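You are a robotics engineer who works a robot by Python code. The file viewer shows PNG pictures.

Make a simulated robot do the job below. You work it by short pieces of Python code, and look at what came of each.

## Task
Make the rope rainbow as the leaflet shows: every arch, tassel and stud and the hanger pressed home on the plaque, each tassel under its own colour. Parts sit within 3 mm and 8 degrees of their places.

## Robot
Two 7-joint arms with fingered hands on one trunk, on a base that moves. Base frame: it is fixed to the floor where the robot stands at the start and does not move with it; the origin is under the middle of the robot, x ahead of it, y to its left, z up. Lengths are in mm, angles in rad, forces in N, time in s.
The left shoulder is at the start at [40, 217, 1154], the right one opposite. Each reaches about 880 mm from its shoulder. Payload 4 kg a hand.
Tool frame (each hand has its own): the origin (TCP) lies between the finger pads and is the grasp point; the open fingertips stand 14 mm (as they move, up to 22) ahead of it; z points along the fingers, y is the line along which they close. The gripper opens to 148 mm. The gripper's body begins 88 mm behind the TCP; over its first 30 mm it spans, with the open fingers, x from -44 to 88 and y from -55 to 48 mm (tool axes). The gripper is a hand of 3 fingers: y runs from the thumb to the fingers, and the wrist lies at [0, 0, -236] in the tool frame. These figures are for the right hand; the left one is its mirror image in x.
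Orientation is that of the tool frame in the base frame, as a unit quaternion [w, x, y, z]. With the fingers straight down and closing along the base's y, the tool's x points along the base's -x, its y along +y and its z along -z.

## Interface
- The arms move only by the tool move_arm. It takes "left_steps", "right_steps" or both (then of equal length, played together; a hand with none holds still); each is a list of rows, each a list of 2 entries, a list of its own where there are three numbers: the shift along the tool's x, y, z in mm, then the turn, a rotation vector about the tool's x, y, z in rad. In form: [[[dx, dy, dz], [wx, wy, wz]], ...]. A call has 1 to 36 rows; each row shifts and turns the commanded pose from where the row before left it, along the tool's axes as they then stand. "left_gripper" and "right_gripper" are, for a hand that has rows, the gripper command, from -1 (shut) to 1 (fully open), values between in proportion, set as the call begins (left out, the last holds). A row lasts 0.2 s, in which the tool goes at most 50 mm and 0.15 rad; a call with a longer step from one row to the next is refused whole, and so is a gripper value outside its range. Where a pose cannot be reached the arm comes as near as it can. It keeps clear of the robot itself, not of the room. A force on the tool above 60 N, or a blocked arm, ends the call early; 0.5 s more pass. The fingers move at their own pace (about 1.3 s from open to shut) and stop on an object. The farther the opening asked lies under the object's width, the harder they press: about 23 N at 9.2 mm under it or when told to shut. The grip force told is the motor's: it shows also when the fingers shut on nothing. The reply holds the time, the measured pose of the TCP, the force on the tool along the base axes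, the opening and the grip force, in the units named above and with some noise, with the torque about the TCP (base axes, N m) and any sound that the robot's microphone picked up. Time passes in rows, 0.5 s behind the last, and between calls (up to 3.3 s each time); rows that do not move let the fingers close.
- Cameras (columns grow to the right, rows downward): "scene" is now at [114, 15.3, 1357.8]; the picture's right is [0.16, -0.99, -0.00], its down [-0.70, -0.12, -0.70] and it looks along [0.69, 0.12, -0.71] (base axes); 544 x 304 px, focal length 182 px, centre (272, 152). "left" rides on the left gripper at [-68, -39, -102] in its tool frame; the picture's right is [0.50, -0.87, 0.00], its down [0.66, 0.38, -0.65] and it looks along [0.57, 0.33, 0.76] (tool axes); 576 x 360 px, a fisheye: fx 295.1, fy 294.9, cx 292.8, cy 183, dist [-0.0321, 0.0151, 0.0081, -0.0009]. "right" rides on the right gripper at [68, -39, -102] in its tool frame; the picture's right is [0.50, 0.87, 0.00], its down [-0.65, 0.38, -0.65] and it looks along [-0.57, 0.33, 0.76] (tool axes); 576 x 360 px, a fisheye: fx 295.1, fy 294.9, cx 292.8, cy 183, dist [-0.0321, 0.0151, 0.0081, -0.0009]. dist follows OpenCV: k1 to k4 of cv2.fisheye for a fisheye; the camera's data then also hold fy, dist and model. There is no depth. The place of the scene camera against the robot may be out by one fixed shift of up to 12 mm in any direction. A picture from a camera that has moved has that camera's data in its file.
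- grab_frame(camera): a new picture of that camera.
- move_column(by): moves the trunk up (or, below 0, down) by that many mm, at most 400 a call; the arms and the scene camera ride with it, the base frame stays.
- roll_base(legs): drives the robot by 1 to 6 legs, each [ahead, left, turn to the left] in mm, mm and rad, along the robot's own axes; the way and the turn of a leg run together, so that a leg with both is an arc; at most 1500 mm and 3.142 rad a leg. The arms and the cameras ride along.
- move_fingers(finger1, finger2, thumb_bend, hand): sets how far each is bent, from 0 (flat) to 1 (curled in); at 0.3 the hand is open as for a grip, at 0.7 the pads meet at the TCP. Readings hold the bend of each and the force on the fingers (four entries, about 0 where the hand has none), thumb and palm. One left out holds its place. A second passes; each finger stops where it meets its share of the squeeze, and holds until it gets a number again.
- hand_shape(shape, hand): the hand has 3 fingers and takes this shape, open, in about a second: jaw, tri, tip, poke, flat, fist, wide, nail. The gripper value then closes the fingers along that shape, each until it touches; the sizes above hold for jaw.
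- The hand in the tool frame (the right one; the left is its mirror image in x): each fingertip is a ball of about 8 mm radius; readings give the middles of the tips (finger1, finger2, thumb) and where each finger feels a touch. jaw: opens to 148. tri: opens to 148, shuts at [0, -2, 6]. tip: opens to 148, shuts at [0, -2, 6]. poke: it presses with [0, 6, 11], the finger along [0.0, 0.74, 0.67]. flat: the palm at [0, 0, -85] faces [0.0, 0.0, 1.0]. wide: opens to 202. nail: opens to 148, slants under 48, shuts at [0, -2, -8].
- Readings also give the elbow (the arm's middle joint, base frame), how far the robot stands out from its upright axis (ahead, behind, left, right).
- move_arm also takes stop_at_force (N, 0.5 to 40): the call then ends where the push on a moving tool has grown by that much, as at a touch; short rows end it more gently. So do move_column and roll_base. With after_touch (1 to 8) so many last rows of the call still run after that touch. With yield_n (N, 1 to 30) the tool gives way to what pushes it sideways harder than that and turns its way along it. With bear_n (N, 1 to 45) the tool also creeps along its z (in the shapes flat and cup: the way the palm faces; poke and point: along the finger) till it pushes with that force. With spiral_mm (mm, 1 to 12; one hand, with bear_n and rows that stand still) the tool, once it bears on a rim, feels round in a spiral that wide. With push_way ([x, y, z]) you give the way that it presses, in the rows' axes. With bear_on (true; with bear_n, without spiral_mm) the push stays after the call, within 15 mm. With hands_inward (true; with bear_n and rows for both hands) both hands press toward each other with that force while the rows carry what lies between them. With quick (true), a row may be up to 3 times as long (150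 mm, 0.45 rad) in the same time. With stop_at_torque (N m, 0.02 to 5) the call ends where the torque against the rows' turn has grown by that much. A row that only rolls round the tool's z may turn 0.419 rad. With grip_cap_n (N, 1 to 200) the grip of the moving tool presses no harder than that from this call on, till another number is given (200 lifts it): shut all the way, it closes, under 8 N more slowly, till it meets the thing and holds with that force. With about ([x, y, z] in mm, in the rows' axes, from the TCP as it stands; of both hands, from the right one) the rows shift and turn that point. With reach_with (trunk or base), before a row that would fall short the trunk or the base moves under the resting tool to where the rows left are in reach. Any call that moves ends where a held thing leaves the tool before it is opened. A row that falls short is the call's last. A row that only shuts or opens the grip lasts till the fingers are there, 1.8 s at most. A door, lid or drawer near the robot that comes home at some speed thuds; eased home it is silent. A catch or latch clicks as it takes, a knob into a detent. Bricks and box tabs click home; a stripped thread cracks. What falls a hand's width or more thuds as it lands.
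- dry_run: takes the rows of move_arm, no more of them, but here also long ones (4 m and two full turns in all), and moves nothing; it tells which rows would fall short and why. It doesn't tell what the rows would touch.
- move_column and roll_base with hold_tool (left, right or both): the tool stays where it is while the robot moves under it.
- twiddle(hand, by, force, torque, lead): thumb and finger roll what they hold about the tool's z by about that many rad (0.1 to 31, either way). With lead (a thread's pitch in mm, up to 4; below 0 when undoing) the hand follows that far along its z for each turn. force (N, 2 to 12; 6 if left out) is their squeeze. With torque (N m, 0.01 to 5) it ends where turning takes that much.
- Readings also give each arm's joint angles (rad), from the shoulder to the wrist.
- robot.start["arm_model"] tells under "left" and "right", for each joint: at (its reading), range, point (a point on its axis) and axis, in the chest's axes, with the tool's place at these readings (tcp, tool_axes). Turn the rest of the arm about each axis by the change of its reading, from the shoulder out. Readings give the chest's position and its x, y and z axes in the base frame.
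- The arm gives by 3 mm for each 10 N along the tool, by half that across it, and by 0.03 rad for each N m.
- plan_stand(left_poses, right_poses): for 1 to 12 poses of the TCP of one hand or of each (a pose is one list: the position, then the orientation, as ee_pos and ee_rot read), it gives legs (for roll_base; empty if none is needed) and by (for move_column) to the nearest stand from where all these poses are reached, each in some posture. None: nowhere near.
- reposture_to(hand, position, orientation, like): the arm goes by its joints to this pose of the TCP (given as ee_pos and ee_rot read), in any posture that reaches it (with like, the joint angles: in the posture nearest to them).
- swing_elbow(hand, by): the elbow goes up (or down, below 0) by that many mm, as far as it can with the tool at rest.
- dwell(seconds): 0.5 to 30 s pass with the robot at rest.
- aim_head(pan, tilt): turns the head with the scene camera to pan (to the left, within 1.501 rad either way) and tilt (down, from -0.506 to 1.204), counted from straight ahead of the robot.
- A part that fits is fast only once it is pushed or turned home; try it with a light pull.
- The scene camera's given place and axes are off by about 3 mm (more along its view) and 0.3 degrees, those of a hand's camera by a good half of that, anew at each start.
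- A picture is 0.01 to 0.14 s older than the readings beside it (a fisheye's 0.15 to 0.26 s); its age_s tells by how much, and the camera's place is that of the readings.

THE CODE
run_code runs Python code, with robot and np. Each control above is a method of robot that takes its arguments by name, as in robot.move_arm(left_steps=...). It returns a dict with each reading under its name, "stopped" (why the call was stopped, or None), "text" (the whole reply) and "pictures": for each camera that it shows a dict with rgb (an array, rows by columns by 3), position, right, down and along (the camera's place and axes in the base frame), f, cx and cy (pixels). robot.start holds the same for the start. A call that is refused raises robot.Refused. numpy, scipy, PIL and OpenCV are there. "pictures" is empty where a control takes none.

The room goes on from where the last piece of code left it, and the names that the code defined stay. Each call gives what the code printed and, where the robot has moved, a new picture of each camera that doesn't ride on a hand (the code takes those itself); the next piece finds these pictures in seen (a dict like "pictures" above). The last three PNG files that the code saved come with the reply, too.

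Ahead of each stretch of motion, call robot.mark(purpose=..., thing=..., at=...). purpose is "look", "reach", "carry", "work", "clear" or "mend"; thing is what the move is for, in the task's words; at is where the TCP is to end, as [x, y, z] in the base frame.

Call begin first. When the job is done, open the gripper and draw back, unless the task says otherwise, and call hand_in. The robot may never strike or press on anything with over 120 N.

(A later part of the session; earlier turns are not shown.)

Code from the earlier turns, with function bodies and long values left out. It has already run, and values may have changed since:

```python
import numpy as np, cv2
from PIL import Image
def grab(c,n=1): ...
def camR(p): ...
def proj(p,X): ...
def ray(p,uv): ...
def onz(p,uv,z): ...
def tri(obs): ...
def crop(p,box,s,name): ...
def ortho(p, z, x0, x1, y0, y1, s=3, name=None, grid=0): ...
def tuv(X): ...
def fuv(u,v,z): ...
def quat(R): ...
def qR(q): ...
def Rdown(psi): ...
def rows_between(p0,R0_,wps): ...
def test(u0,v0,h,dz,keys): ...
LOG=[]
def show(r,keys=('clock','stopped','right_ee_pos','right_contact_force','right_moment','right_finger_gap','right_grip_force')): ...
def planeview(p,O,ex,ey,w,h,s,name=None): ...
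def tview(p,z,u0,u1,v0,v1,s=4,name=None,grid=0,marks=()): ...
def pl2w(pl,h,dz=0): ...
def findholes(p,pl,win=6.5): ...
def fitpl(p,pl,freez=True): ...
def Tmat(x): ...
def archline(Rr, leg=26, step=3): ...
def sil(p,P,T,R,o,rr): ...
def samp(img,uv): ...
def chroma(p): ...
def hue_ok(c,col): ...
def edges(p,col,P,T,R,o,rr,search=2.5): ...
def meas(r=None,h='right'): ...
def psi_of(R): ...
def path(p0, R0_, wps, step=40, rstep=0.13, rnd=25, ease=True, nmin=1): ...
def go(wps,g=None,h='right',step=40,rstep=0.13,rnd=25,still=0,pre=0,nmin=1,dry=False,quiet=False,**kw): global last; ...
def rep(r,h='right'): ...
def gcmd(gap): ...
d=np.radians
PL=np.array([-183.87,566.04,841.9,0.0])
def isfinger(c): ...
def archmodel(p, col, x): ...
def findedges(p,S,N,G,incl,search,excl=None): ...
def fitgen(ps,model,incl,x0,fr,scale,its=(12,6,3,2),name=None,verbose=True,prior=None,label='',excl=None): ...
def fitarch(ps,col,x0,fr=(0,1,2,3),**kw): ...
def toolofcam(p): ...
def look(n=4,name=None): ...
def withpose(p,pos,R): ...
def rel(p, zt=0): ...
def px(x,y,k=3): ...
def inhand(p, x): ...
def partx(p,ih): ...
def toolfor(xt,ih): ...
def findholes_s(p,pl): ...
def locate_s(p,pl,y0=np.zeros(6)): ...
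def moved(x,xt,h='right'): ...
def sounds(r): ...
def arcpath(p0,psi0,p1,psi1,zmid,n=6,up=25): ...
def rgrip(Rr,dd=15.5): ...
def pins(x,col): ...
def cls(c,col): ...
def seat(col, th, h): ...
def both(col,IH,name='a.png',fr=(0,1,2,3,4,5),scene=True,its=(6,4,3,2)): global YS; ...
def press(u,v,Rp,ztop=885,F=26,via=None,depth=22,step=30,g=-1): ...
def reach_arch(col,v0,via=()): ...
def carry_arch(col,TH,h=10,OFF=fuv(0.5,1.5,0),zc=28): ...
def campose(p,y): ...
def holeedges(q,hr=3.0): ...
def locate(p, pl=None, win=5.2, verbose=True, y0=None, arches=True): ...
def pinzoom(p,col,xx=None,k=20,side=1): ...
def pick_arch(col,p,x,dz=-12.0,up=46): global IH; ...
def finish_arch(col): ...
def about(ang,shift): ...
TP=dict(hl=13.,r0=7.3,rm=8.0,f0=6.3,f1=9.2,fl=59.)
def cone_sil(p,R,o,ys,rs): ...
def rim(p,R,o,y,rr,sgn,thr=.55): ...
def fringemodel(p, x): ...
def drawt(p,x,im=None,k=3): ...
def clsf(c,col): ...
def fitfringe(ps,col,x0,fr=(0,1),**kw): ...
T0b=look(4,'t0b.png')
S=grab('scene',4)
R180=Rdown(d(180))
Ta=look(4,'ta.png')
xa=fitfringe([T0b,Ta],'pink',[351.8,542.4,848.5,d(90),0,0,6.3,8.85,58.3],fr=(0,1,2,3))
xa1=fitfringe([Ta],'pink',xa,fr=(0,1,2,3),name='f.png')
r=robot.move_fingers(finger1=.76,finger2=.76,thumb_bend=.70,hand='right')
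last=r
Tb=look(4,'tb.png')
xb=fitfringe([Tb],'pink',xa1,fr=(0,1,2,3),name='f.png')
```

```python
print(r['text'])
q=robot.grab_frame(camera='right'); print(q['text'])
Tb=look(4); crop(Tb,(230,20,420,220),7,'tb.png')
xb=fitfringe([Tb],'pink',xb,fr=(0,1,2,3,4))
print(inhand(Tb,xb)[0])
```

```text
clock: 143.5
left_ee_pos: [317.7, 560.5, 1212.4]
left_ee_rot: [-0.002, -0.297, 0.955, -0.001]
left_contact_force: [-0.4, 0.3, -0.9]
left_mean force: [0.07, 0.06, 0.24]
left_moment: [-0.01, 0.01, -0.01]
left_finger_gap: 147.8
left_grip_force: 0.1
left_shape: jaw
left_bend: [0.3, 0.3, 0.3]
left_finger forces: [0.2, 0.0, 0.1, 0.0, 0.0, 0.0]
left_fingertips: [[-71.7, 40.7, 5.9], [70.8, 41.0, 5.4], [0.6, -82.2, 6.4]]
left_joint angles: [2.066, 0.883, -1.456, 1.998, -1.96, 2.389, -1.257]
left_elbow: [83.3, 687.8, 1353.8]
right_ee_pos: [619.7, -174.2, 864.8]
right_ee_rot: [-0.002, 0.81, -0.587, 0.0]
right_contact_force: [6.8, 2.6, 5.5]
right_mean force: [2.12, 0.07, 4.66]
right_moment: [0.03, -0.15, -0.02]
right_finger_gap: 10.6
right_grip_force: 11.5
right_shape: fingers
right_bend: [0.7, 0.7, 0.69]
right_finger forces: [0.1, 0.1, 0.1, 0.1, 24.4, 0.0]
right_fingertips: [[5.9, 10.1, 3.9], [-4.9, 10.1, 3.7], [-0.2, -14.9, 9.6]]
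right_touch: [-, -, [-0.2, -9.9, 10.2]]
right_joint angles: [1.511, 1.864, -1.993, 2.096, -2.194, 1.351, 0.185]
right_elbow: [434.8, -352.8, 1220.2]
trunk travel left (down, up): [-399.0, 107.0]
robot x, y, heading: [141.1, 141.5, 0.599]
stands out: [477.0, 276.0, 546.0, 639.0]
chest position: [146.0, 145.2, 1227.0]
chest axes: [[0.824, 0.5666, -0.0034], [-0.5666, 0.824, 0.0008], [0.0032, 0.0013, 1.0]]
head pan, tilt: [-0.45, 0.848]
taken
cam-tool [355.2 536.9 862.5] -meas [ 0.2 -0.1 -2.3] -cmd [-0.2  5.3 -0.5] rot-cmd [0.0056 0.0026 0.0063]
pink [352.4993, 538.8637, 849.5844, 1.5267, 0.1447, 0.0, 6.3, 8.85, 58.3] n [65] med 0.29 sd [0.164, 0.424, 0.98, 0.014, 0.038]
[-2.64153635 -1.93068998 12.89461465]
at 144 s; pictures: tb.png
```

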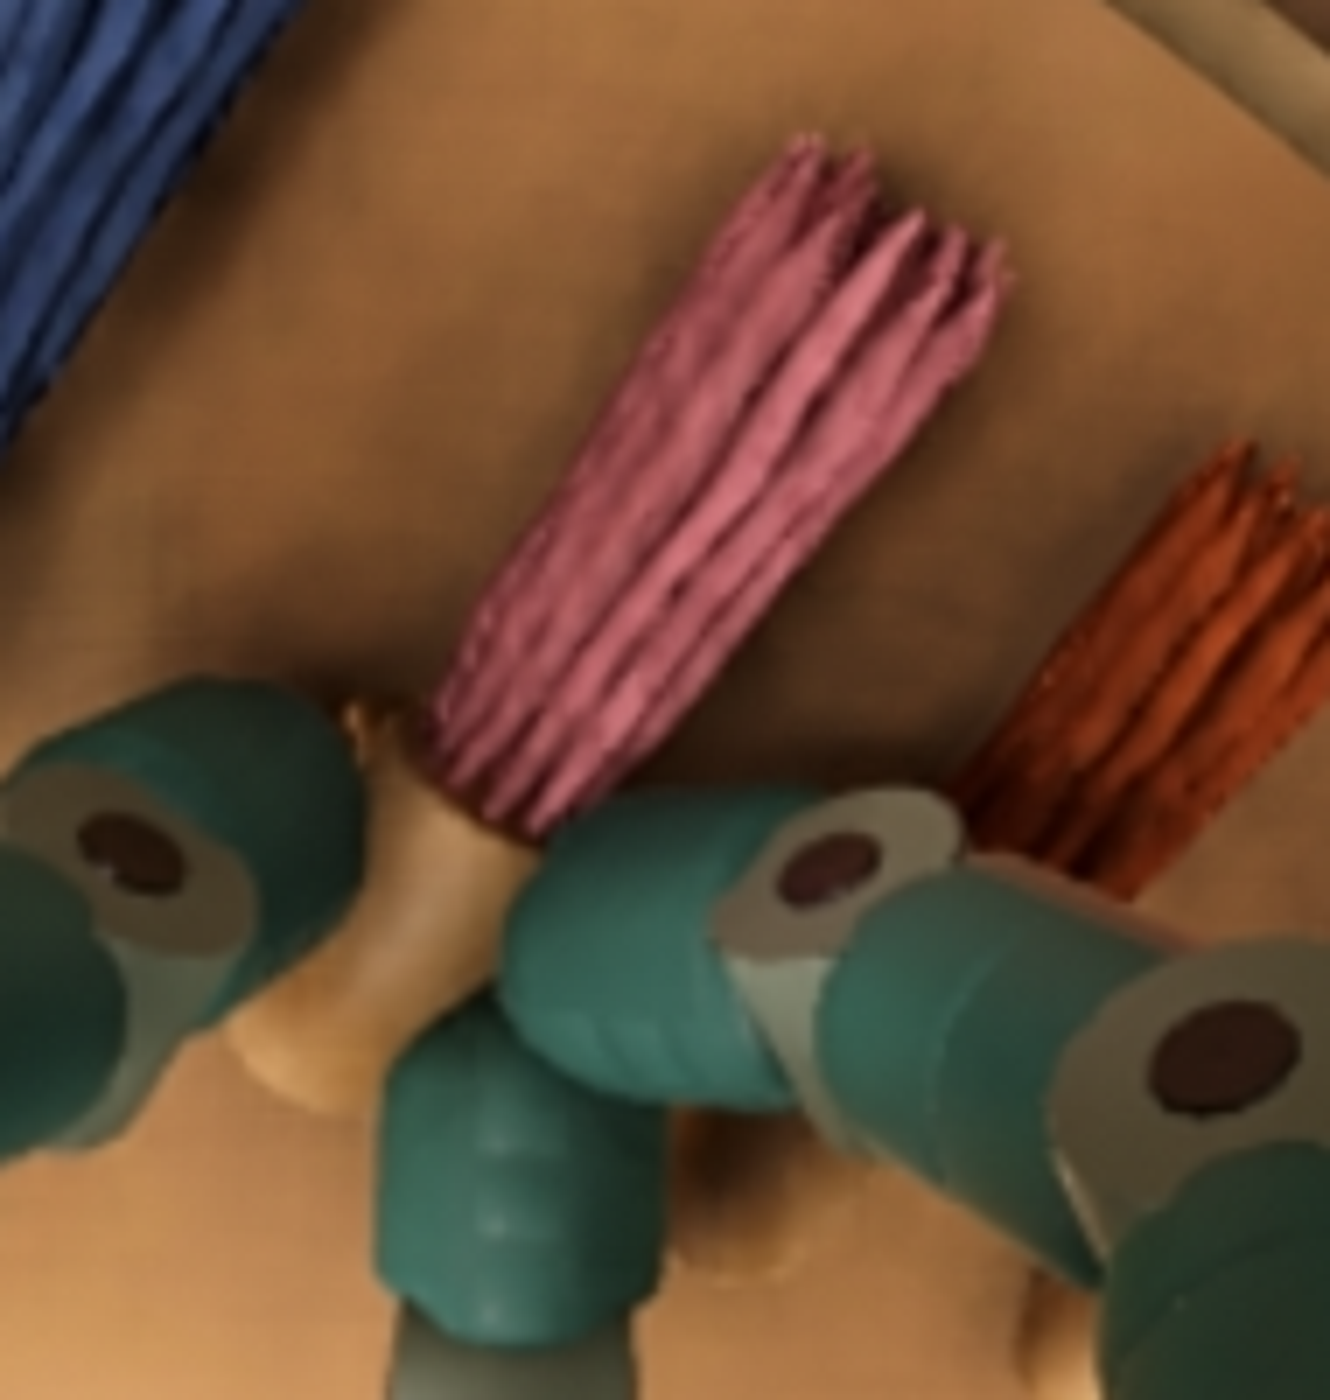

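```python
Tb=look(8)
k=12; x0,y0,x1,y1=250,95,330,190
im=cv2.resize(Tb['rgb'][y0:y1,x0:x1],None,fx=k,fy=k,interpolation=cv2.INTER_CUBIC)
im0=np.clip((im/255.)**0.7*300,0,255).astype(np.uint8); im=im0.copy()
for ro in (0,15,30,45,60):
    x=np.r_[xb[:5],d(ro)]; R,o=Tmat(x)
    for yy in (-7,7):
        P=np.array([o+R@[0,yy,-z] for z in (8,18)]); uv=proj(Tb,P)
        a=((uv-[x0,y0]+.5)*k).astype(int); cv2.line(im,tuple(a[0]),tuple(a[1]),(0,255,255),1); cv2.putText(im,str(ro),tuple(a[1]),0,.4,(255,255,0),1)
    print(ro,tuv(R@[0,0,-1]).round(2))
for ro in (-15,-30,-45,-60):
    x=np.r_[xb[:5],d(ro)]; R,o=Tmat(x)
    for yy in (-7,7):
        P=np.array([o+R@[0,yy,-z] for z in (8,18)]); uv=proj(Tb,P)
        a=((uv-[x0,y0]+.5)*k).astype(int); cv2.line(im,tuple(a[0]),tuple(a[1]),(0,255,0),1); cv2.putText(im,str(ro),tuple(a[1]),0,.4,(255,255,0),1)
Image.fromarray(np.hstack([im0,im])).save('tb.png')
for j in robot.start['arm_model']['right']['joints'] if 'joints' in robot.start['arm_model']['right'] else [robot.start['arm_model']['right']]: print(j)
```

```text
cam-tool [355.2 536.9 862.5] -meas [ 0.2 -0.1 -2.3] -cmd [-0.2  5.3 -0.5] rot-cmd [0.0056 0.0026 0.0063]
0 [-0.14  0.01 -0.99]
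15 [-0.15 -0.25 -0.96]
30 [-0.15 -0.49 -0.86]
45 [-0.13 -0.7  -0.7 ]
60 [-0.11 -0.86 -0.49]
{'at': [1.78914, 0.59655, -1.3528, 1.93313, -2.11063, 2.29057, 2.12895], 'range': [[-1.15192, 2.96706], [-0.40143, 2.56563], [-2.56563, 2.56563], [0.03491, 2.51327], [-2.86234, 2.86234], [-2.86234, 2.86234], [-3.00197, 3.00197]], 'point': [[35.1, -147.0, 0.9], [35.1, -217.1, 0.9], [123.5, -278.7, 20.9], [344.5, -398.1, 77.5], [387.4, -320.4, 108.0], [419.4, -140.2, 154.5], [419.8, -140.1, 99.5]], 'axis': [[0.0, -1.0, -0.0005], [0.2208, 0.0005, -0.9753], [0.8068, -0.5619, 0.1824], [-0.3341, -0.1794, 0.9253], [0.1696, 0.9543, 0.2462], [-0.4552, 0.7348, -0.5029], [0.0073, 0.0008, -1.0]], 'slides': [False, False, False, False, False, False, False], 'tcp': [421.2, -140.0, -81.1], 'tool_axes': [[-1.0, -0.0004, -0.0073], [-0.0004, 1.0, 0.0008], [0.0073, 0.0008, -1.0]]}
at 144 s; pictures: tb.png
```

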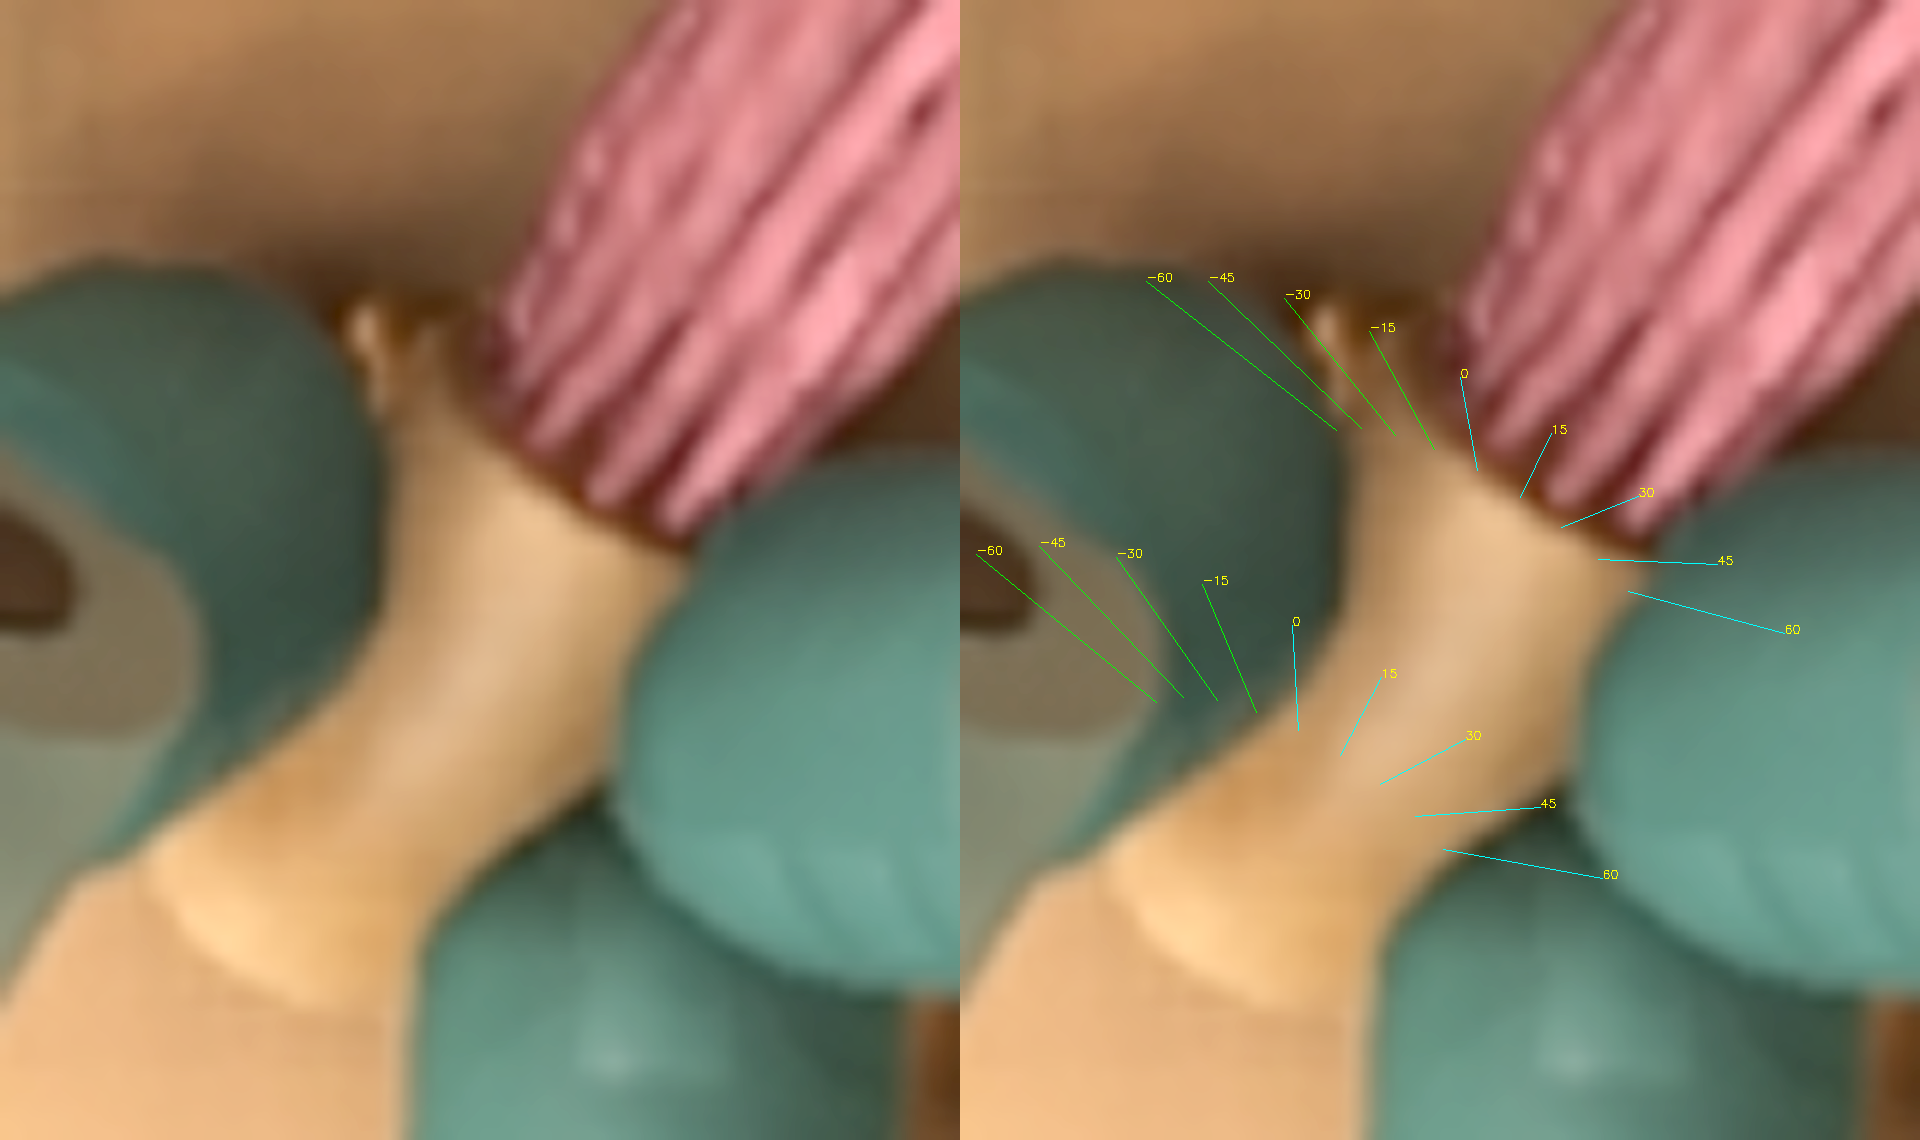

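```python
robot.mark(purpose='mend',thing='pink tassel',at=fuv(355.4,531.6,863).tolist())
r=robot.move_fingers(thumb_bend=.615,hand='right'); last=r; rep(r); print(r['right_bend'],r['right_touch'])
for L in LOG:
    if L['right_grip_force']>4 and L['right_finger_gap']>5: print(L['clock'],L['right_finger_gap'],L['right_grip_force'],L['right_finger forces'],L['right_fingertips'],L['right_bend'])
```

```text
t=145.2 stop=None uvz=[356.  531.4 861.7] cmd=[355.4 531.6 863. ] psi=180.38 zax=[-0.004 -0.008 -1.   ] F=[0.  0.4 1. ] M=[-0.01  0.   -0.01] gap=13.7 grip=0.9 ff=[0.1, 0.0, 0.0, 0.0, 3.0, 0.1] tips=[[5.3, 1.1, 1.9], [-5.6, 0.6, 2.4], [0.1, -26.9, 7.8]] []
[0.72, 0.72, 0.61] [None, None, [0.2, -20.9, 6.5]]
11.4 19.8 17.7 [12.8, 6.5, 0.1, 0.0, 10.9, 0.0] [[15.3, 11.1, 4.5], [-12.1, 5.3, 3.3], [0.6, -13.2, 5.3]] [0.65, 0.68, 0.65]
13.4 18.4 12.8 [15.3, 6.1, 0.0, 0.1, 10.6, 0.1] [[18.4, 9.4, 7.1], [-9.7, 7.0, 4.1], [0.3, -12.8, 5.0]] [0.63, 0.69, 0.66]
17.8 17.8 12.7 [16.6, 6.5, 0.1, 0.1, 11.0, 0.0] [[17.1, 10.4, 5.8], [-10.9, 7.4, 4.0], [0.3, -12.8, 5.0]] [0.64, 0.68, 0.66]
19.2 18.0 12.6 [16.3, 6.3, 0.1, 0.0, 10.7, 0.0] [[17.1, 10.4, 5.8], [-10.9, 7.4, 4.0], [0.3, -12.8, 5.0]] [0.64, 0.68, 0.66]
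21.4 19.3 17.8 [21.6, 9.3, 0.0, 0.0, 16.5, 0.0] [[16.2, 10.6, 4.8], [-9.5, 6.2, 3.6], [0.1, -12.4, 4.5]] [0.64, 0.69, 0.66]
42.5 18.5 22.0 [12.9, 12.6, 0.0, 0.1, 20.5, 0.0] [[5.1, 8.5, 2.4], [-3.8, 7.7, 1.9], [-0.3, -17.1, 6.5]] [0.71, 0.71, 0.64]
44.1 19.4 21.9 [14.1, 13.8, 0.0, 0.0, 26.5, 0.1] [[5.9, 5.8, 2.0], [-3.9, 6.8, 1.9], [-0.5, -19.6, 5.8]] [0.71, 0.72, 0.63]
48.1 19.4 22.6 [14.2, 15.8, 0.0, 0.0, 28.0, 0.0] [[5.9, 5.8, 2.0], [-3.9, 6.8, 1.9], [0.7, -19.8, 5.4]] [0.71, 0.72, 0.63]
49.3 19.4 22.3 [14.4, 16.0, 0.0, 0.0, 28.0, 0.0] [[5.9, 5.8, 2.0], [-3.9, 6.8, 1.9], [0.7, -19.8, 5.4]] [0.71, 0.72, 0.63]
51.3 19.6 21.9 [15.1, 17.2, 0.0, 0.0, 33.2, 0.1] [[5.9, 5.8, 2.0], [-3.9, 6.8, 1.9], [0.0, -19.2, 5.4]] [0.71, 0.72, 0.63]
66.8 18.4 21.7 [13.3, 13.4, 0.0, 0.0, 24.7, 0.0] [[7.6, 8.0, 2.6], [-6.8, 8.2, 2.9], [0.2, -18.3, 6.3]] [0.7, 0.7, 0.64]
68.6 17.1 22.1 [14.7, 14.7, 0.0, 0.0, 26.9, 0.0] [[7.1, 3.9, 3.5], [-8.6, 4.1, 2.2], [0.1, -21.4, 7.5]] [0.71, 0.71, 0.64]
72.9 17.1 22.5 [15.0, 14.4, 0.0, 0.0, 27.6, 0.0] [[7.1, 3.9, 3.5], [-8.0, 4.3, 3.4], [0.1, -21.4, 7.5]] [0.71, 0.71, 0.64]
74.0 17.1 22.4 [15.1, 14.4, 0.0, 0.0, 27.6, 0.0] [[7.1, 3.9, 3.5], [-8.0, 4.3, 3.4], [0.1, -21.4, 7.5]] [0.71, 0.71, 0.64]
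75.7 17.2 22.6 [16.0, 15.3, 0.1, 0.0, 28.1, 0.0] [[7.7, 4.8, 2.8], [-7.9, 5.6, 3.1], [0.1, -21.4, 7.5]] [0.71, 0.71, 0.64]
77.4 17.5 21.9 [16.5, 15.9, 0.0, 0.1, 27.9, 0.0] [[7.7, 4.8, 2.8], [-8.1, 6.2, 1.7], [-0.2, -20.3, 5.6]] [0.7, 0.7, 0.64]
78.5 17.5 22.0 [14.3, 13.7, 0.0, 0.0, 31.5, 0.0] [[7.7, 4.8, 2.8], [-7.2, 6.0, 3.0], [-0.2, -20.3, 5.6]] [0.7, 0.7, 0.64]
79.6 17.5 22.0 [14.5, 14.0, 0.1, 0.1, 29.7, 0.1] [[7.7, 4.8, 2.8], [-7.2, 6.0, 3.0], [-0.2, -20.3, 5.6]] [0.7, 0.7, 0.64]
91.7 17.9 23.0 [16.3, 17.1, 0.1, 0.0, 24.2, 0.0] [[6.3, 8.0, 3.1], [-5.8, 8.6, 2.3], [0.2, -18.0, 5.5]] [0.7, 0.7, 0.64]
93.9 17.7 23.0 [17.4, 18.8, 0.0, 0.0, 28.1, 0.1] [[6.6, 6.7, 3.8], [-5.8, 8.6, 2.3], [0.6, -18.0, 6.5]] [0.7, 0.7, 0.64]
98.1 17.8 22.5 [17.0, 17.6, 0.0, 0.1, 25.8, 0.0] [[6.0, 7.1, 3.4], [-7.0, 7.6, 3.3], [-0.2, -17.8, 4.5]] [0.7, 0.7, 0.64]
99.0 17.8 22.4 [17.1, 17.5, 0.0, 0.0, 25.7, 0.0] [[6.0, 7.1, 3.4], [-7.0, 7.6, 3.3], [-0.2, -17.8, 4.5]] [0.7, 0.7, 0.64]
100.4 18.1 22.8 [17.4, 18.0, 0.0, 0.0, 26.6, 0.0] [[6.0, 7.1, 3.4], [-6.9, 7.0, 3.9], [-0.2, -17.8, 4.5]] [0.7, 0.7, 0.64]
113.4 23.0 23.0 [14.2, 13.5, 0.0, 0.0, 24.5, 0.0] [[8.6, 8.1, 1.5], [-10.7, 7.1, 2.7], [0.0, -16.8, 5.3]] [0.7, 0.69, 0.64]
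115.7 23.0 23.1 [12.3, 10.9, 0.0, 0.0, 31.2, 0.0] [[9.2, 1.9, 1.1], [-9.9, 2.7, 1.4], [0.6, -22.9, 6.2]] [0.71, 0.71, 0.63]
117.0 22.8 23.2 [14.7, 13.5, 0.1, 0.1, 27.6, 0.0] [[9.4, 3.1, 1.4], [-10.3, 3.1, 1.5], [-0.5, -21.7, 5.6]] [0.71, 0.71, 0.63]
118.7 22.7 23.1 [14.5, 13.0, 0.0, 0.2, 27.3, 0.1] [[9.4, 3.1, 1.4], [-10.3, 3.1, 1.5], [-0.5, -21.7, 5.6]] [0.71, 0.7, 0.63]
122.9 22.7 23.0 [14.5, 13.1, 0.1, 0.0, 27.1, 0.0] [[9.5, 3.9, 2.8], [-9.6, 4.2, 1.4], [-0.5, -21.7, 5.6]] [0.71, 0.7, 0.63]
123.9 22.7 23.3 [14.5, 13.0, 0.0, 0.0, 27.1, 0.0] [[9.5, 3.9, 2.8], [-9.6, 4.2, 1.4], [-0.5, -21.7, 5.6]] [0.71, 0.7, 0.63]
125.5 22.7 23.0 [14.1, 13.2, 0.0, 0.0, 27.1, 0.0] [[9.3, 4.0, 3.4], [-9.6, 4.2, 1.4], [0.9, -21.1, 6.4]] [0.7, 0.7, 0.63]
126.0 22.3 22.9 [14.9, 13.5, 0.1, 0.1, 26.9, 0.0] [[9.3, 4.0, 3.4], [-10.0, 3.7, 2.7], [0.9, -21.1, 6.4]] [0.7, 0.7, 0.63]
at 145 s; pictures: scene
```

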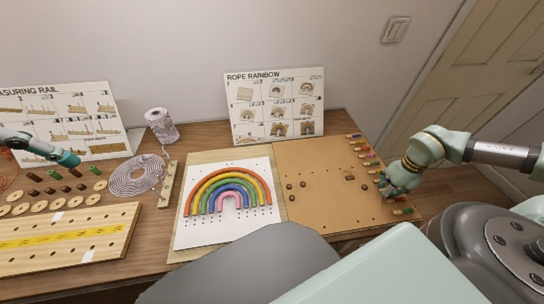

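```python
Tc=look(6)
xc=fitfringe([Tc],'pink',xa1,fr=(0,1,2,3))
print(inhand(Tc,xc)[0])
ims=[cv2.resize(p['rgb'][20:190,235:385],None,fx=5,fy=5,interpolation=cv2.INTER_CUBIC) for p in (Ta,Tc)]
Image.fromarray(np.hstack(ims)).save('tb.png')
```

```text
cam-tool [354.5 531.7 860.6] -meas [-1.5  0.3 -1.1] -cmd [-0.9  0.1 -2.4] rot-cmd [-0.0101  0.0047  0.0033]
pink [351.7691, 541.1564, 846.9902, 1.562, 0.0, 0.0, 6.3, 8.85, 58.3] n [62] med 0.66 sd [0.221, 0.229, 0.509, 0.005]
[-2.63179166 -9.57680671 13.54424528]
at 146 s; pictures: tb.png
```

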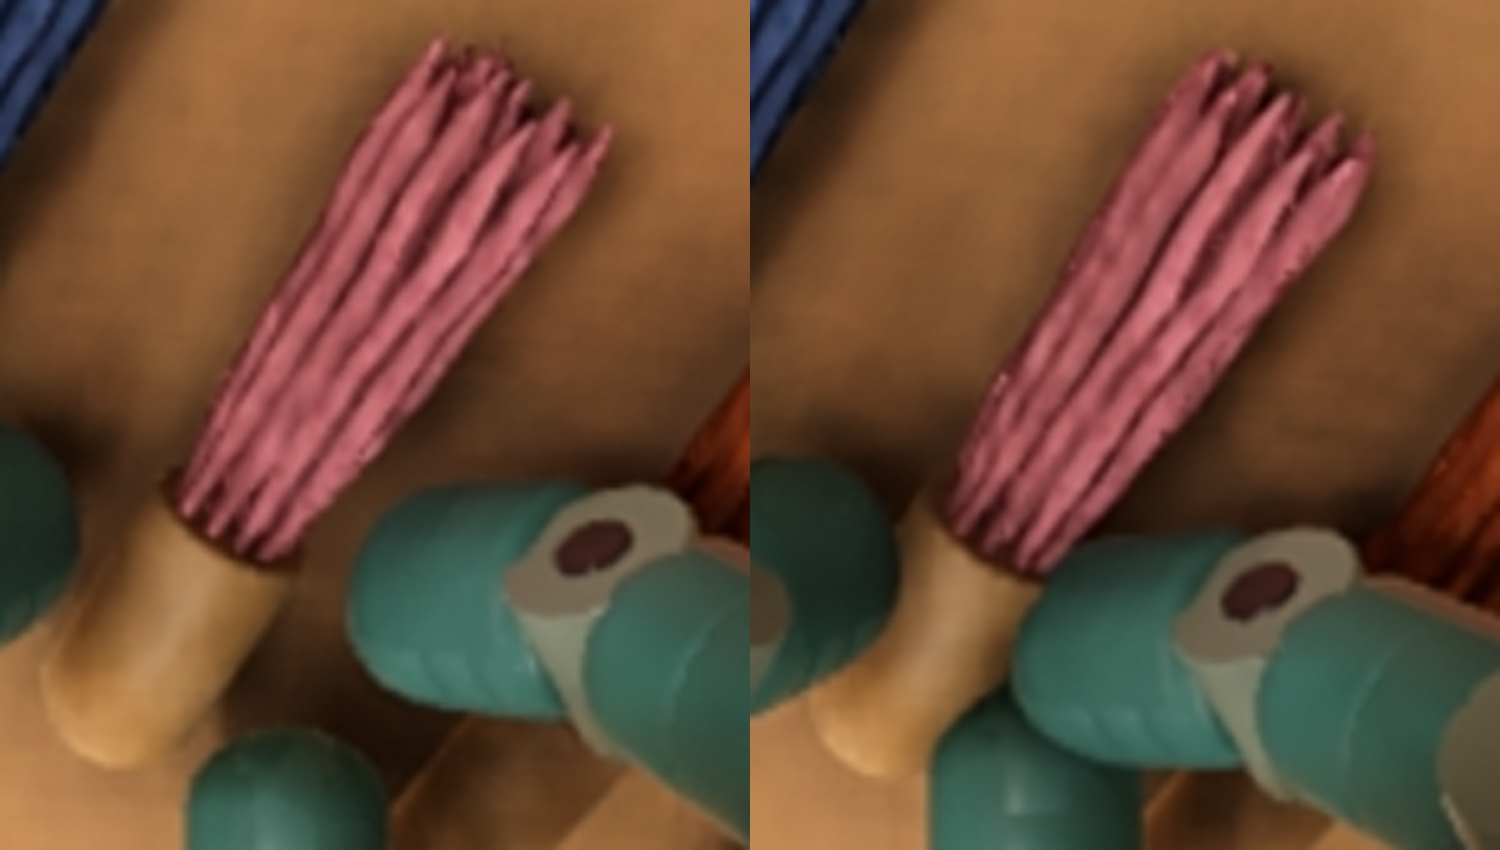

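```python
TP['f1']=8.85; TP['fl']=58.3
TH=np.radians(np.arange(-100,100.1,2.)); YS_=np.arange(-14,-58.1,-.5)
def unwrap(p,x,dr=-.5):
    R,o=Tmat(x[:6]); rs=6.3+(8.85-6.3)*(-YS_-13)/46+dr
    n=np.stack([np.sin(TH),0*TH,np.cos(TH)],1)@R.T
    P=o+YS_[:,None,None]*R[:,1]+rs[:,None,None]*n[None]
    uv=proj(p,P.reshape(-1,3)); im=samp(p['rgb'].astype(float),uv).reshape(len(YS_),len(TH),3)
    vd=p['position']-P; vd-=(vd@R[:,1])[...,None]*R[:,1]; vd/=np.linalg.norm(vd,axis=2,keepdims=True)
    c=(vd*n[None]).sum(2); inb=((uv[:,0]>1)&(uv[:,0]<574)&(uv[:,1]>1)&(uv[:,1]<358)).reshape(c.shape)
    return im,c*inb
ims=[]
for p,x in ((T0b,fitfringe([T0b],'pink',[351.8,542.4,848.5,d(90)],fr=(0,1,3))),(Ta,xa1),(Tb,xb),(Tc,xc)):
    im,c=unwrap(p,x); ims.append(im*(c>.15)[...,None])
for j,col in ((3,'blue'),(1,'orange'),(0,'green'),(4,'yellow')):
    x=fitfringe([Ta],col,[353.7,543.2+40*(j-2),847.8,d(90)],fr=(1,) if j!=3 else (0,1,3))
    im,c=unwrap(Ta,x); ims.append(np.clip(im*(c>.15)[...,None]*1.5,0,255))
im=np.vstack([np.hstack(ims[:4]),np.hstack(ims[4:])]).astype(np.uint8)
Image.fromarray(cv2.resize(im,None,fx=4.5,fy=5,interpolation=cv2.INTER_CUBIC)).save('uw.png')
```

```text
pink [352.0052, 542.6381, 848.5, 1.565, 0.0, 0.0, 6.3, 8.85, 58.3] n [70] med 0.32 sd [0.129, 0.239, 0.006]
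blue [352.8391, 584.2896, 847.8, 1.5409, 0.0, 0.0, 6.3, 8.85, 58.3] n [54] med 0.43 sd [0.222, 0.226, 0.006]
orange [353.7, 504.0905, 847.8, 1.5708, 0.0, 0.0, 6.3, 8.85, 58.3] n [43] med 0.47 sd [0.088]
green [353.7, 465.0708, 847.8, 1.5708, 0.0, 0.0, 6.3, 8.85, 58.3] n [23] med 0.34 sd [0.193]
yellow [353.7, 622.9695, 847.8, 1.5708, 0.0, 0.0, 6.3, 8.85, 58.3] n [19] med 0.15 sd [0.077]
at 146 s; pictures: uw.png
```

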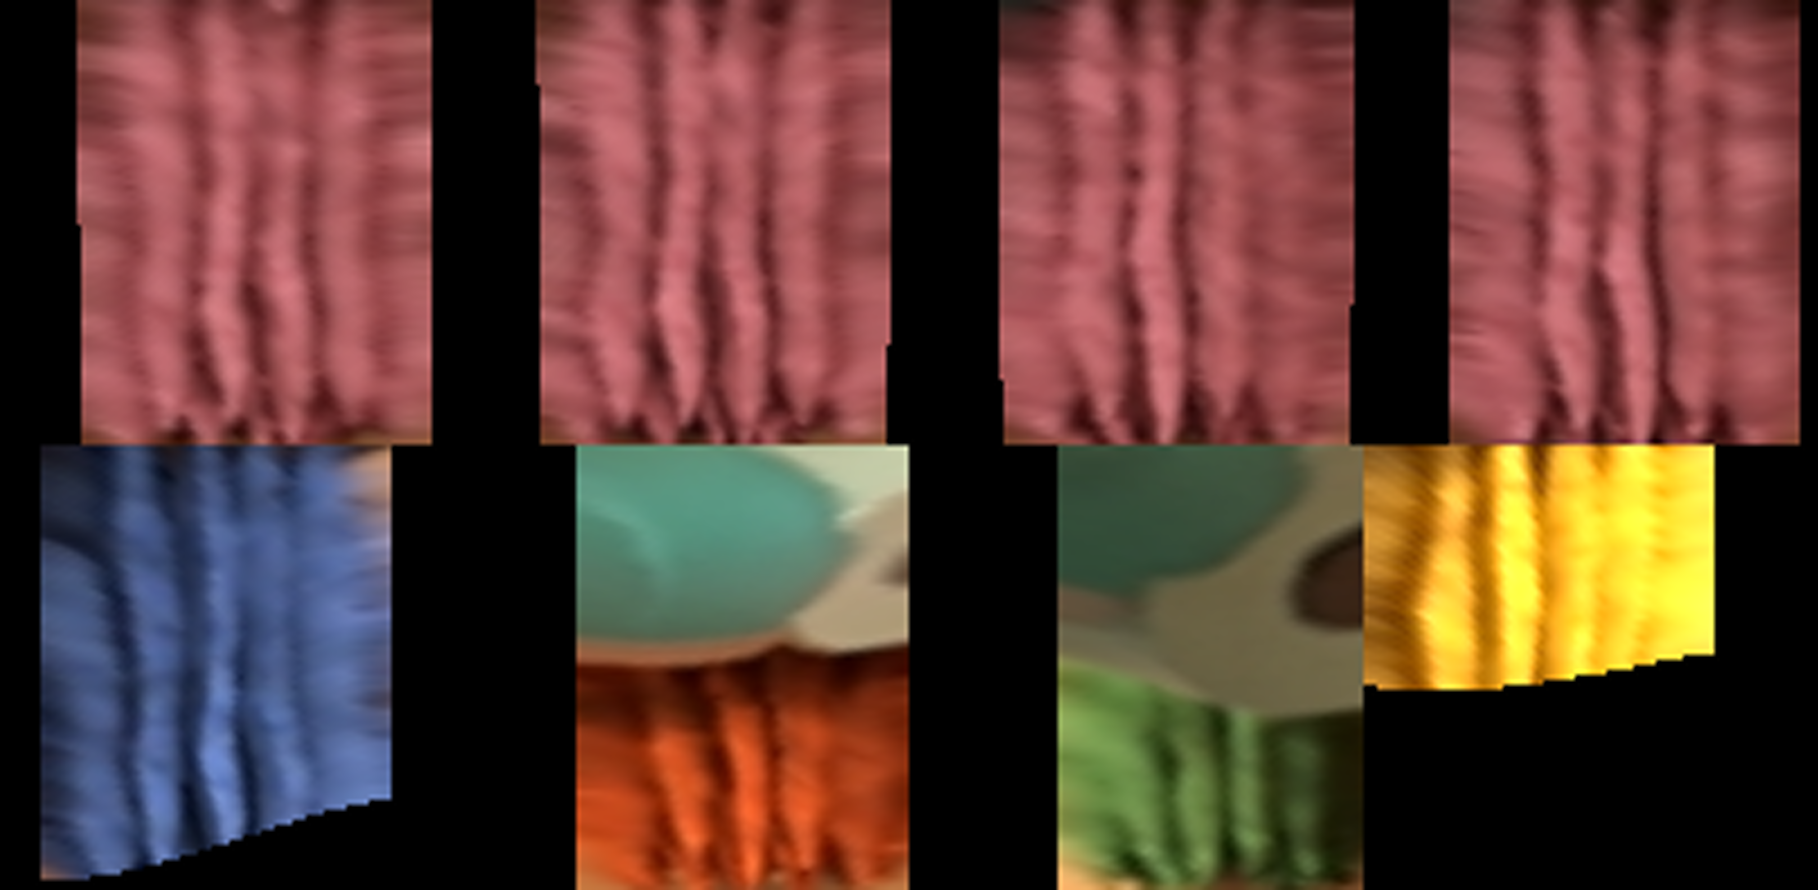

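```python
robot.mark(purpose='carry',thing='pink tassel',at=fuv(PL[0]+41,PL[1]-32,880).tolist())
r=go([(fuv(355.4,532.4,870),R180),(fuv(355.4,532.4,893),R180)],step=5,rnd=4,stop_at_force=4,still=2)
Td=look(6,'td.png')
xd=fitfringe([Td],'pink',xc+np.r_[0,.8,30,0,0,0,0,0,0],fr=(0,1,2,3))
print(inhand(Td,xd)[0])
```

```text
t=148.4 stop=None uvz=[356.2 533.4 890.5] cmd=[355.4 532.4 893. ] psi=180.38 zax=[-0.004 -0.008 -1.   ] F=[0.3 0.1 0. ] M=[ 0.02 -0.04  0.01] gap=11.2 grip=0.1 ff=[0.0, 0.0, 0.0, 0.0, 0.0, 0.0] tips=[[5.7, -0.1, 1.8], [-6.1, 0.1, 2.2], [0.1, -24.9, 4.9]] ["right joints allow a turn about the tool's z of: [3.491, -3.316]"]
cam-tool [355.6 533.2 891.1] -meas [-0.6 -0.2  0.6] -cmd [ 0.2  0.8 -1.9] rot-cmd [-0.0094  0.0047  0.0058]
pink [344.269, 518.8822, 845.5337, 1.6044, 0.0, 0.0, 6.3, 8.85, 58.3] n [59] med 0.3 sd [0.268, 0.426, 1.357, 0.007]
[-11.21118153  13.80801274  45.74689454]
at 148 s; pictures: scene, td.png
```

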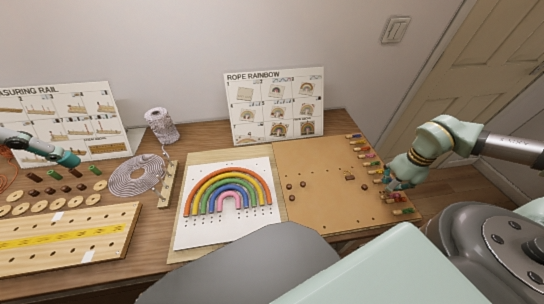

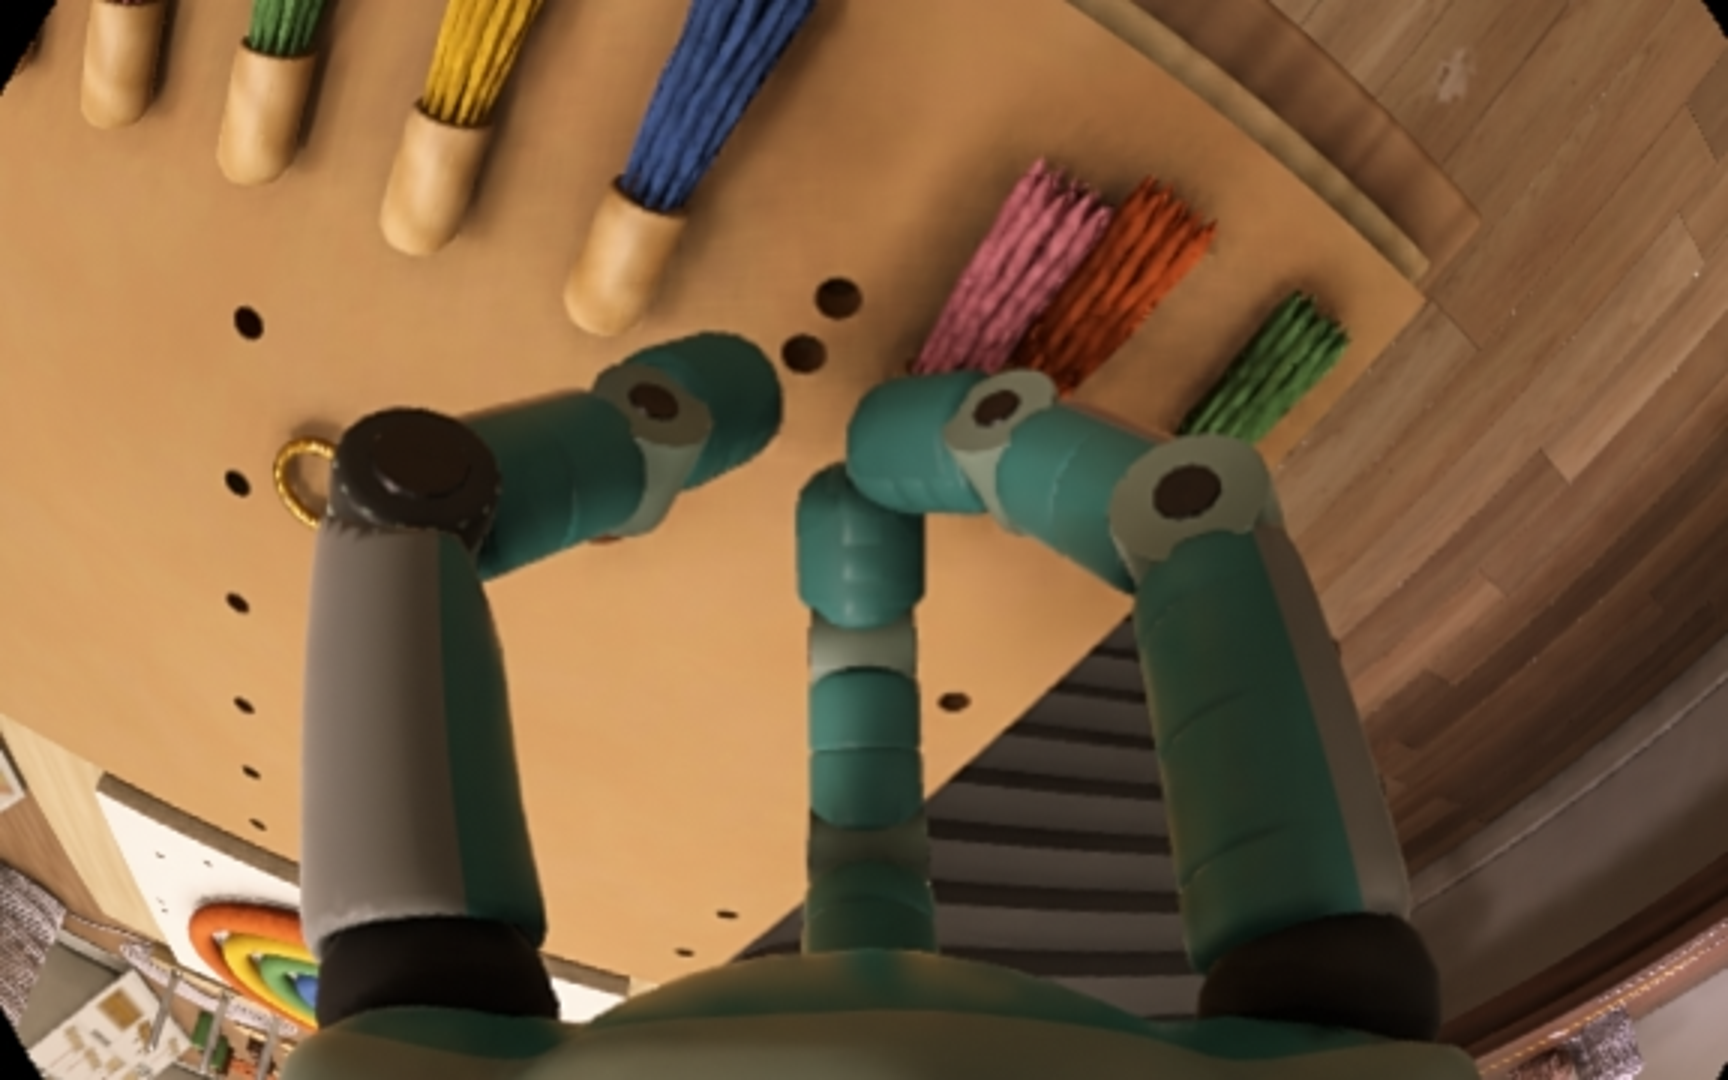

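```python
S=grab('scene',8); crop(S,(350,160,430,230),16,'s.png')
crop(Td,(250,40,420,190),9,'td.png')
tview(Td,838,320,420,490,600,8,'tv.png',grid=10)
for L in LOG:
    if L['right_grip_force']>4 and L['right_finger_gap']>5:
        t=L['right_touch']; tp=np.array(L['right_fingertips'])
        print(L['clock'],[None if a is None else (np.array(a)-b).round(1).tolist() for a,b in zip(t,tp)])
print(r['text'])
```

```text
11.4 [[-2.9, -4.4, 0.4], [5.2, 1.9, 0.3], [2.5, 3.2, -0.4]]
13.4 [[-4.4, -2.6, -1.1], [5.6, 1.4, 0.6], [4.1, 3.6, 0.6]]
17.8 [[-3.8, -4.0, -0.8], [5.5, 0.8, -0.2], [3.3, 3.8, -0.4]]
19.2 [[-4.6, -3.1, -0.1], [5.1, 0.9, -0.5], [3.0, 3.3, 0.5]]
21.4 [[-3.2, -3.9, 0.1], [5.0, 2.2, 0.5], [2.1, 3.9, 0.8]]
42.5 [[-0.6, -5.6, 3.8], [0.6, -5.6, 3.9], [0.0, 3.3, -0.2]]
44.1 [[-1.2, -4.7, 4.3], [0.9, -5.6, 4.7], [0.5, 5.3, 0.1]]
48.1 [[0.3, -5.0, 4.6], [-0.3, -5.4, 5.4], [-1.1, 4.7, 1.3]]
49.3 [[0.1, -4.1, 5.2], [-0.1, -5.9, 5.4], [-0.5, 4.3, 0.8]]
51.3 [[0.5, -5.0, 5.2], [-0.5, -4.9, 4.0], [0.6, 4.7, 1.0]]
66.8 [[-1.3, -5.1, 1.7], [0.7, -4.0, 0.6], [0.4, 5.2, -0.4]]
68.6 [[-1.0, -4.4, 1.3], [1.0, -4.0, 2.9], [1.4, 3.6, -0.9]]
72.9 [[0.5, -4.9, 0.0], [1.0, -4.4, 0.3], [1.3, 4.3, -0.9]]
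74.0 [[-0.5, -4.5, 0.3], [0.9, -4.9, 0.4], [0.5, 3.8, -1.6]]
75.7 [[-0.1, -4.4, 0.8], [1.7, -5.0, 0.7], [0.6, 5.1, -1.1]]
77.4 [[-0.8, -3.7, 1.1], [1.3, -4.7, 2.3], [0.9, 4.3, 0.3]]
78.5 [[-0.8, -4.1, 1.7], [0.9, -5.5, 1.2], [1.1, 4.7, 0.9]]
79.6 [[-0.4, -4.0, 1.2], [-0.3, -4.8, 1.0], [0.8, 3.9, 0.5]]
91.7 [[-1.3, -4.0, 6.6], [1.1, -4.2, 6.1], [1.0, 4.4, 1.1]]
93.9 [[-0.3, -3.4, 5.4], [0.4, -5.6, 6.1], [0.2, 3.7, 0.4]]
98.1 [[0.6, -5.2, 5.0], [0.7, -4.4, 5.4], [1.1, 3.5, 2.6]]
99.0 [[0.0, -4.5, 6.5], [1.1, -4.5, 5.7], [0.7, 3.8, 2.5]]
100.4 [[0.3, -5.1, 5.7], [1.3, -4.0, 5.1], [0.9, 4.2, 2.5]]
113.4 [[-0.8, -5.0, 0.9], [1.6, -3.7, 0.3], [1.7, 3.9, -0.7]]
115.7 [[-0.7, -4.4, 1.8], [0.7, -6.5, 1.9], [0.0, 3.5, -0.9]]
117.0 [[-1.7, -5.3, 1.1], [0.8, -5.0, 1.2], [-0.1, 4.0, -1.2]]
118.7 [[-1.7, -3.9, 1.7], [1.1, -4.8, 1.8], [0.2, 4.0, -0.7]]
122.9 [[-1.5, -4.7, 0.1], [0.5, -5.6, 1.7], [0.5, 4.5, -0.1]]
123.9 [[-1.3, -4.8, 0.3], [1.0, -5.4, 1.5], [0.3, 4.7, -0.2]]
125.5 [[-0.9, -5.0, -0.6], [0.4, -5.5, 2.3], [-0.7, 3.9, -1.2]]
126.0 [[-0.3, -5.2, -0.3], [0.8, -4.5, 0.1], [-1.7, 4.0, -1.8]]
clock: 148.4
left_ee_pos: [317.4, 559.8, 1212.7]
left_ee_rot: [-0.001, -0.297, 0.955, -0.001]
left_contact_force: [0.3, -0.1, 0.8]
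left_mean force: [0.16, 0.11, 0.24]
left_moment: [-0.03, 0.01, 0.01]
left_finger_gap: 147.8
left_grip_force: 0.1
left_shape: jaw
left_bend: [0.3, 0.3, 0.3]
left_finger forces: [0.0, 0.0, 0.0, 0.0, 0.1, 0.0]
left_fingertips: [[-71.7, 40.7, 5.9], [70.8, 41.0, 5.4], [0.6, -82.2, 6.4]]
left_joint angles: [2.066, 0.881, -1.456, 1.998, -1.96, 2.389, -1.257]
left_elbow: [87.8, 688.1, 1352.5]
right_ee_pos: [616.6, -176.5, 890.5]
right_ee_rot: [0.002, 0.81, -0.587, -0.004]
right_contact_force: [0.2, -0.3, 0.0]
right_mean force: [0.09, -0.33, -0.08]
right_moment: [-0.03, -0.03, 0.01]
right_finger_gap: 11.2
right_grip_force: 0.1
right_shape: fingers
right_bend: [0.72, 0.72, 0.6]
right_finger forces: [0.0, 0.0, 0.0, 0.0, 0.0, 0.0]
right_fingertips: [[5.7, -0.1, 1.8], [-6.1, 0.1, 2.2], [0.1, -24.9, 4.9]]
right_joint angles: [1.491, 1.895, -1.88, 2.129, -2.176, 1.466, 0.126]
right_elbow: [425.4, -355.9, 1224.6]
right joints allow a turn about the tool's z of: [3.491, -3.316]
trunk travel left (down, up): [-399.0, 107.0]
robot x, y, heading: [141.0, 141.5, 0.599]
stands out: [476.0, 276.0, 546.0, 638.0]
chest position: [144.0, 145.2, 1227.5]
chest axes: [[0.8242, 0.5663, -0.0025], [-0.5663, 0.8242, 0.001], [0.0026, 0.0006, 1.0]]
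head pan, tilt: [-0.45, 0.848]
at 148 s; pictures: s.png, td.png, tv.png
```

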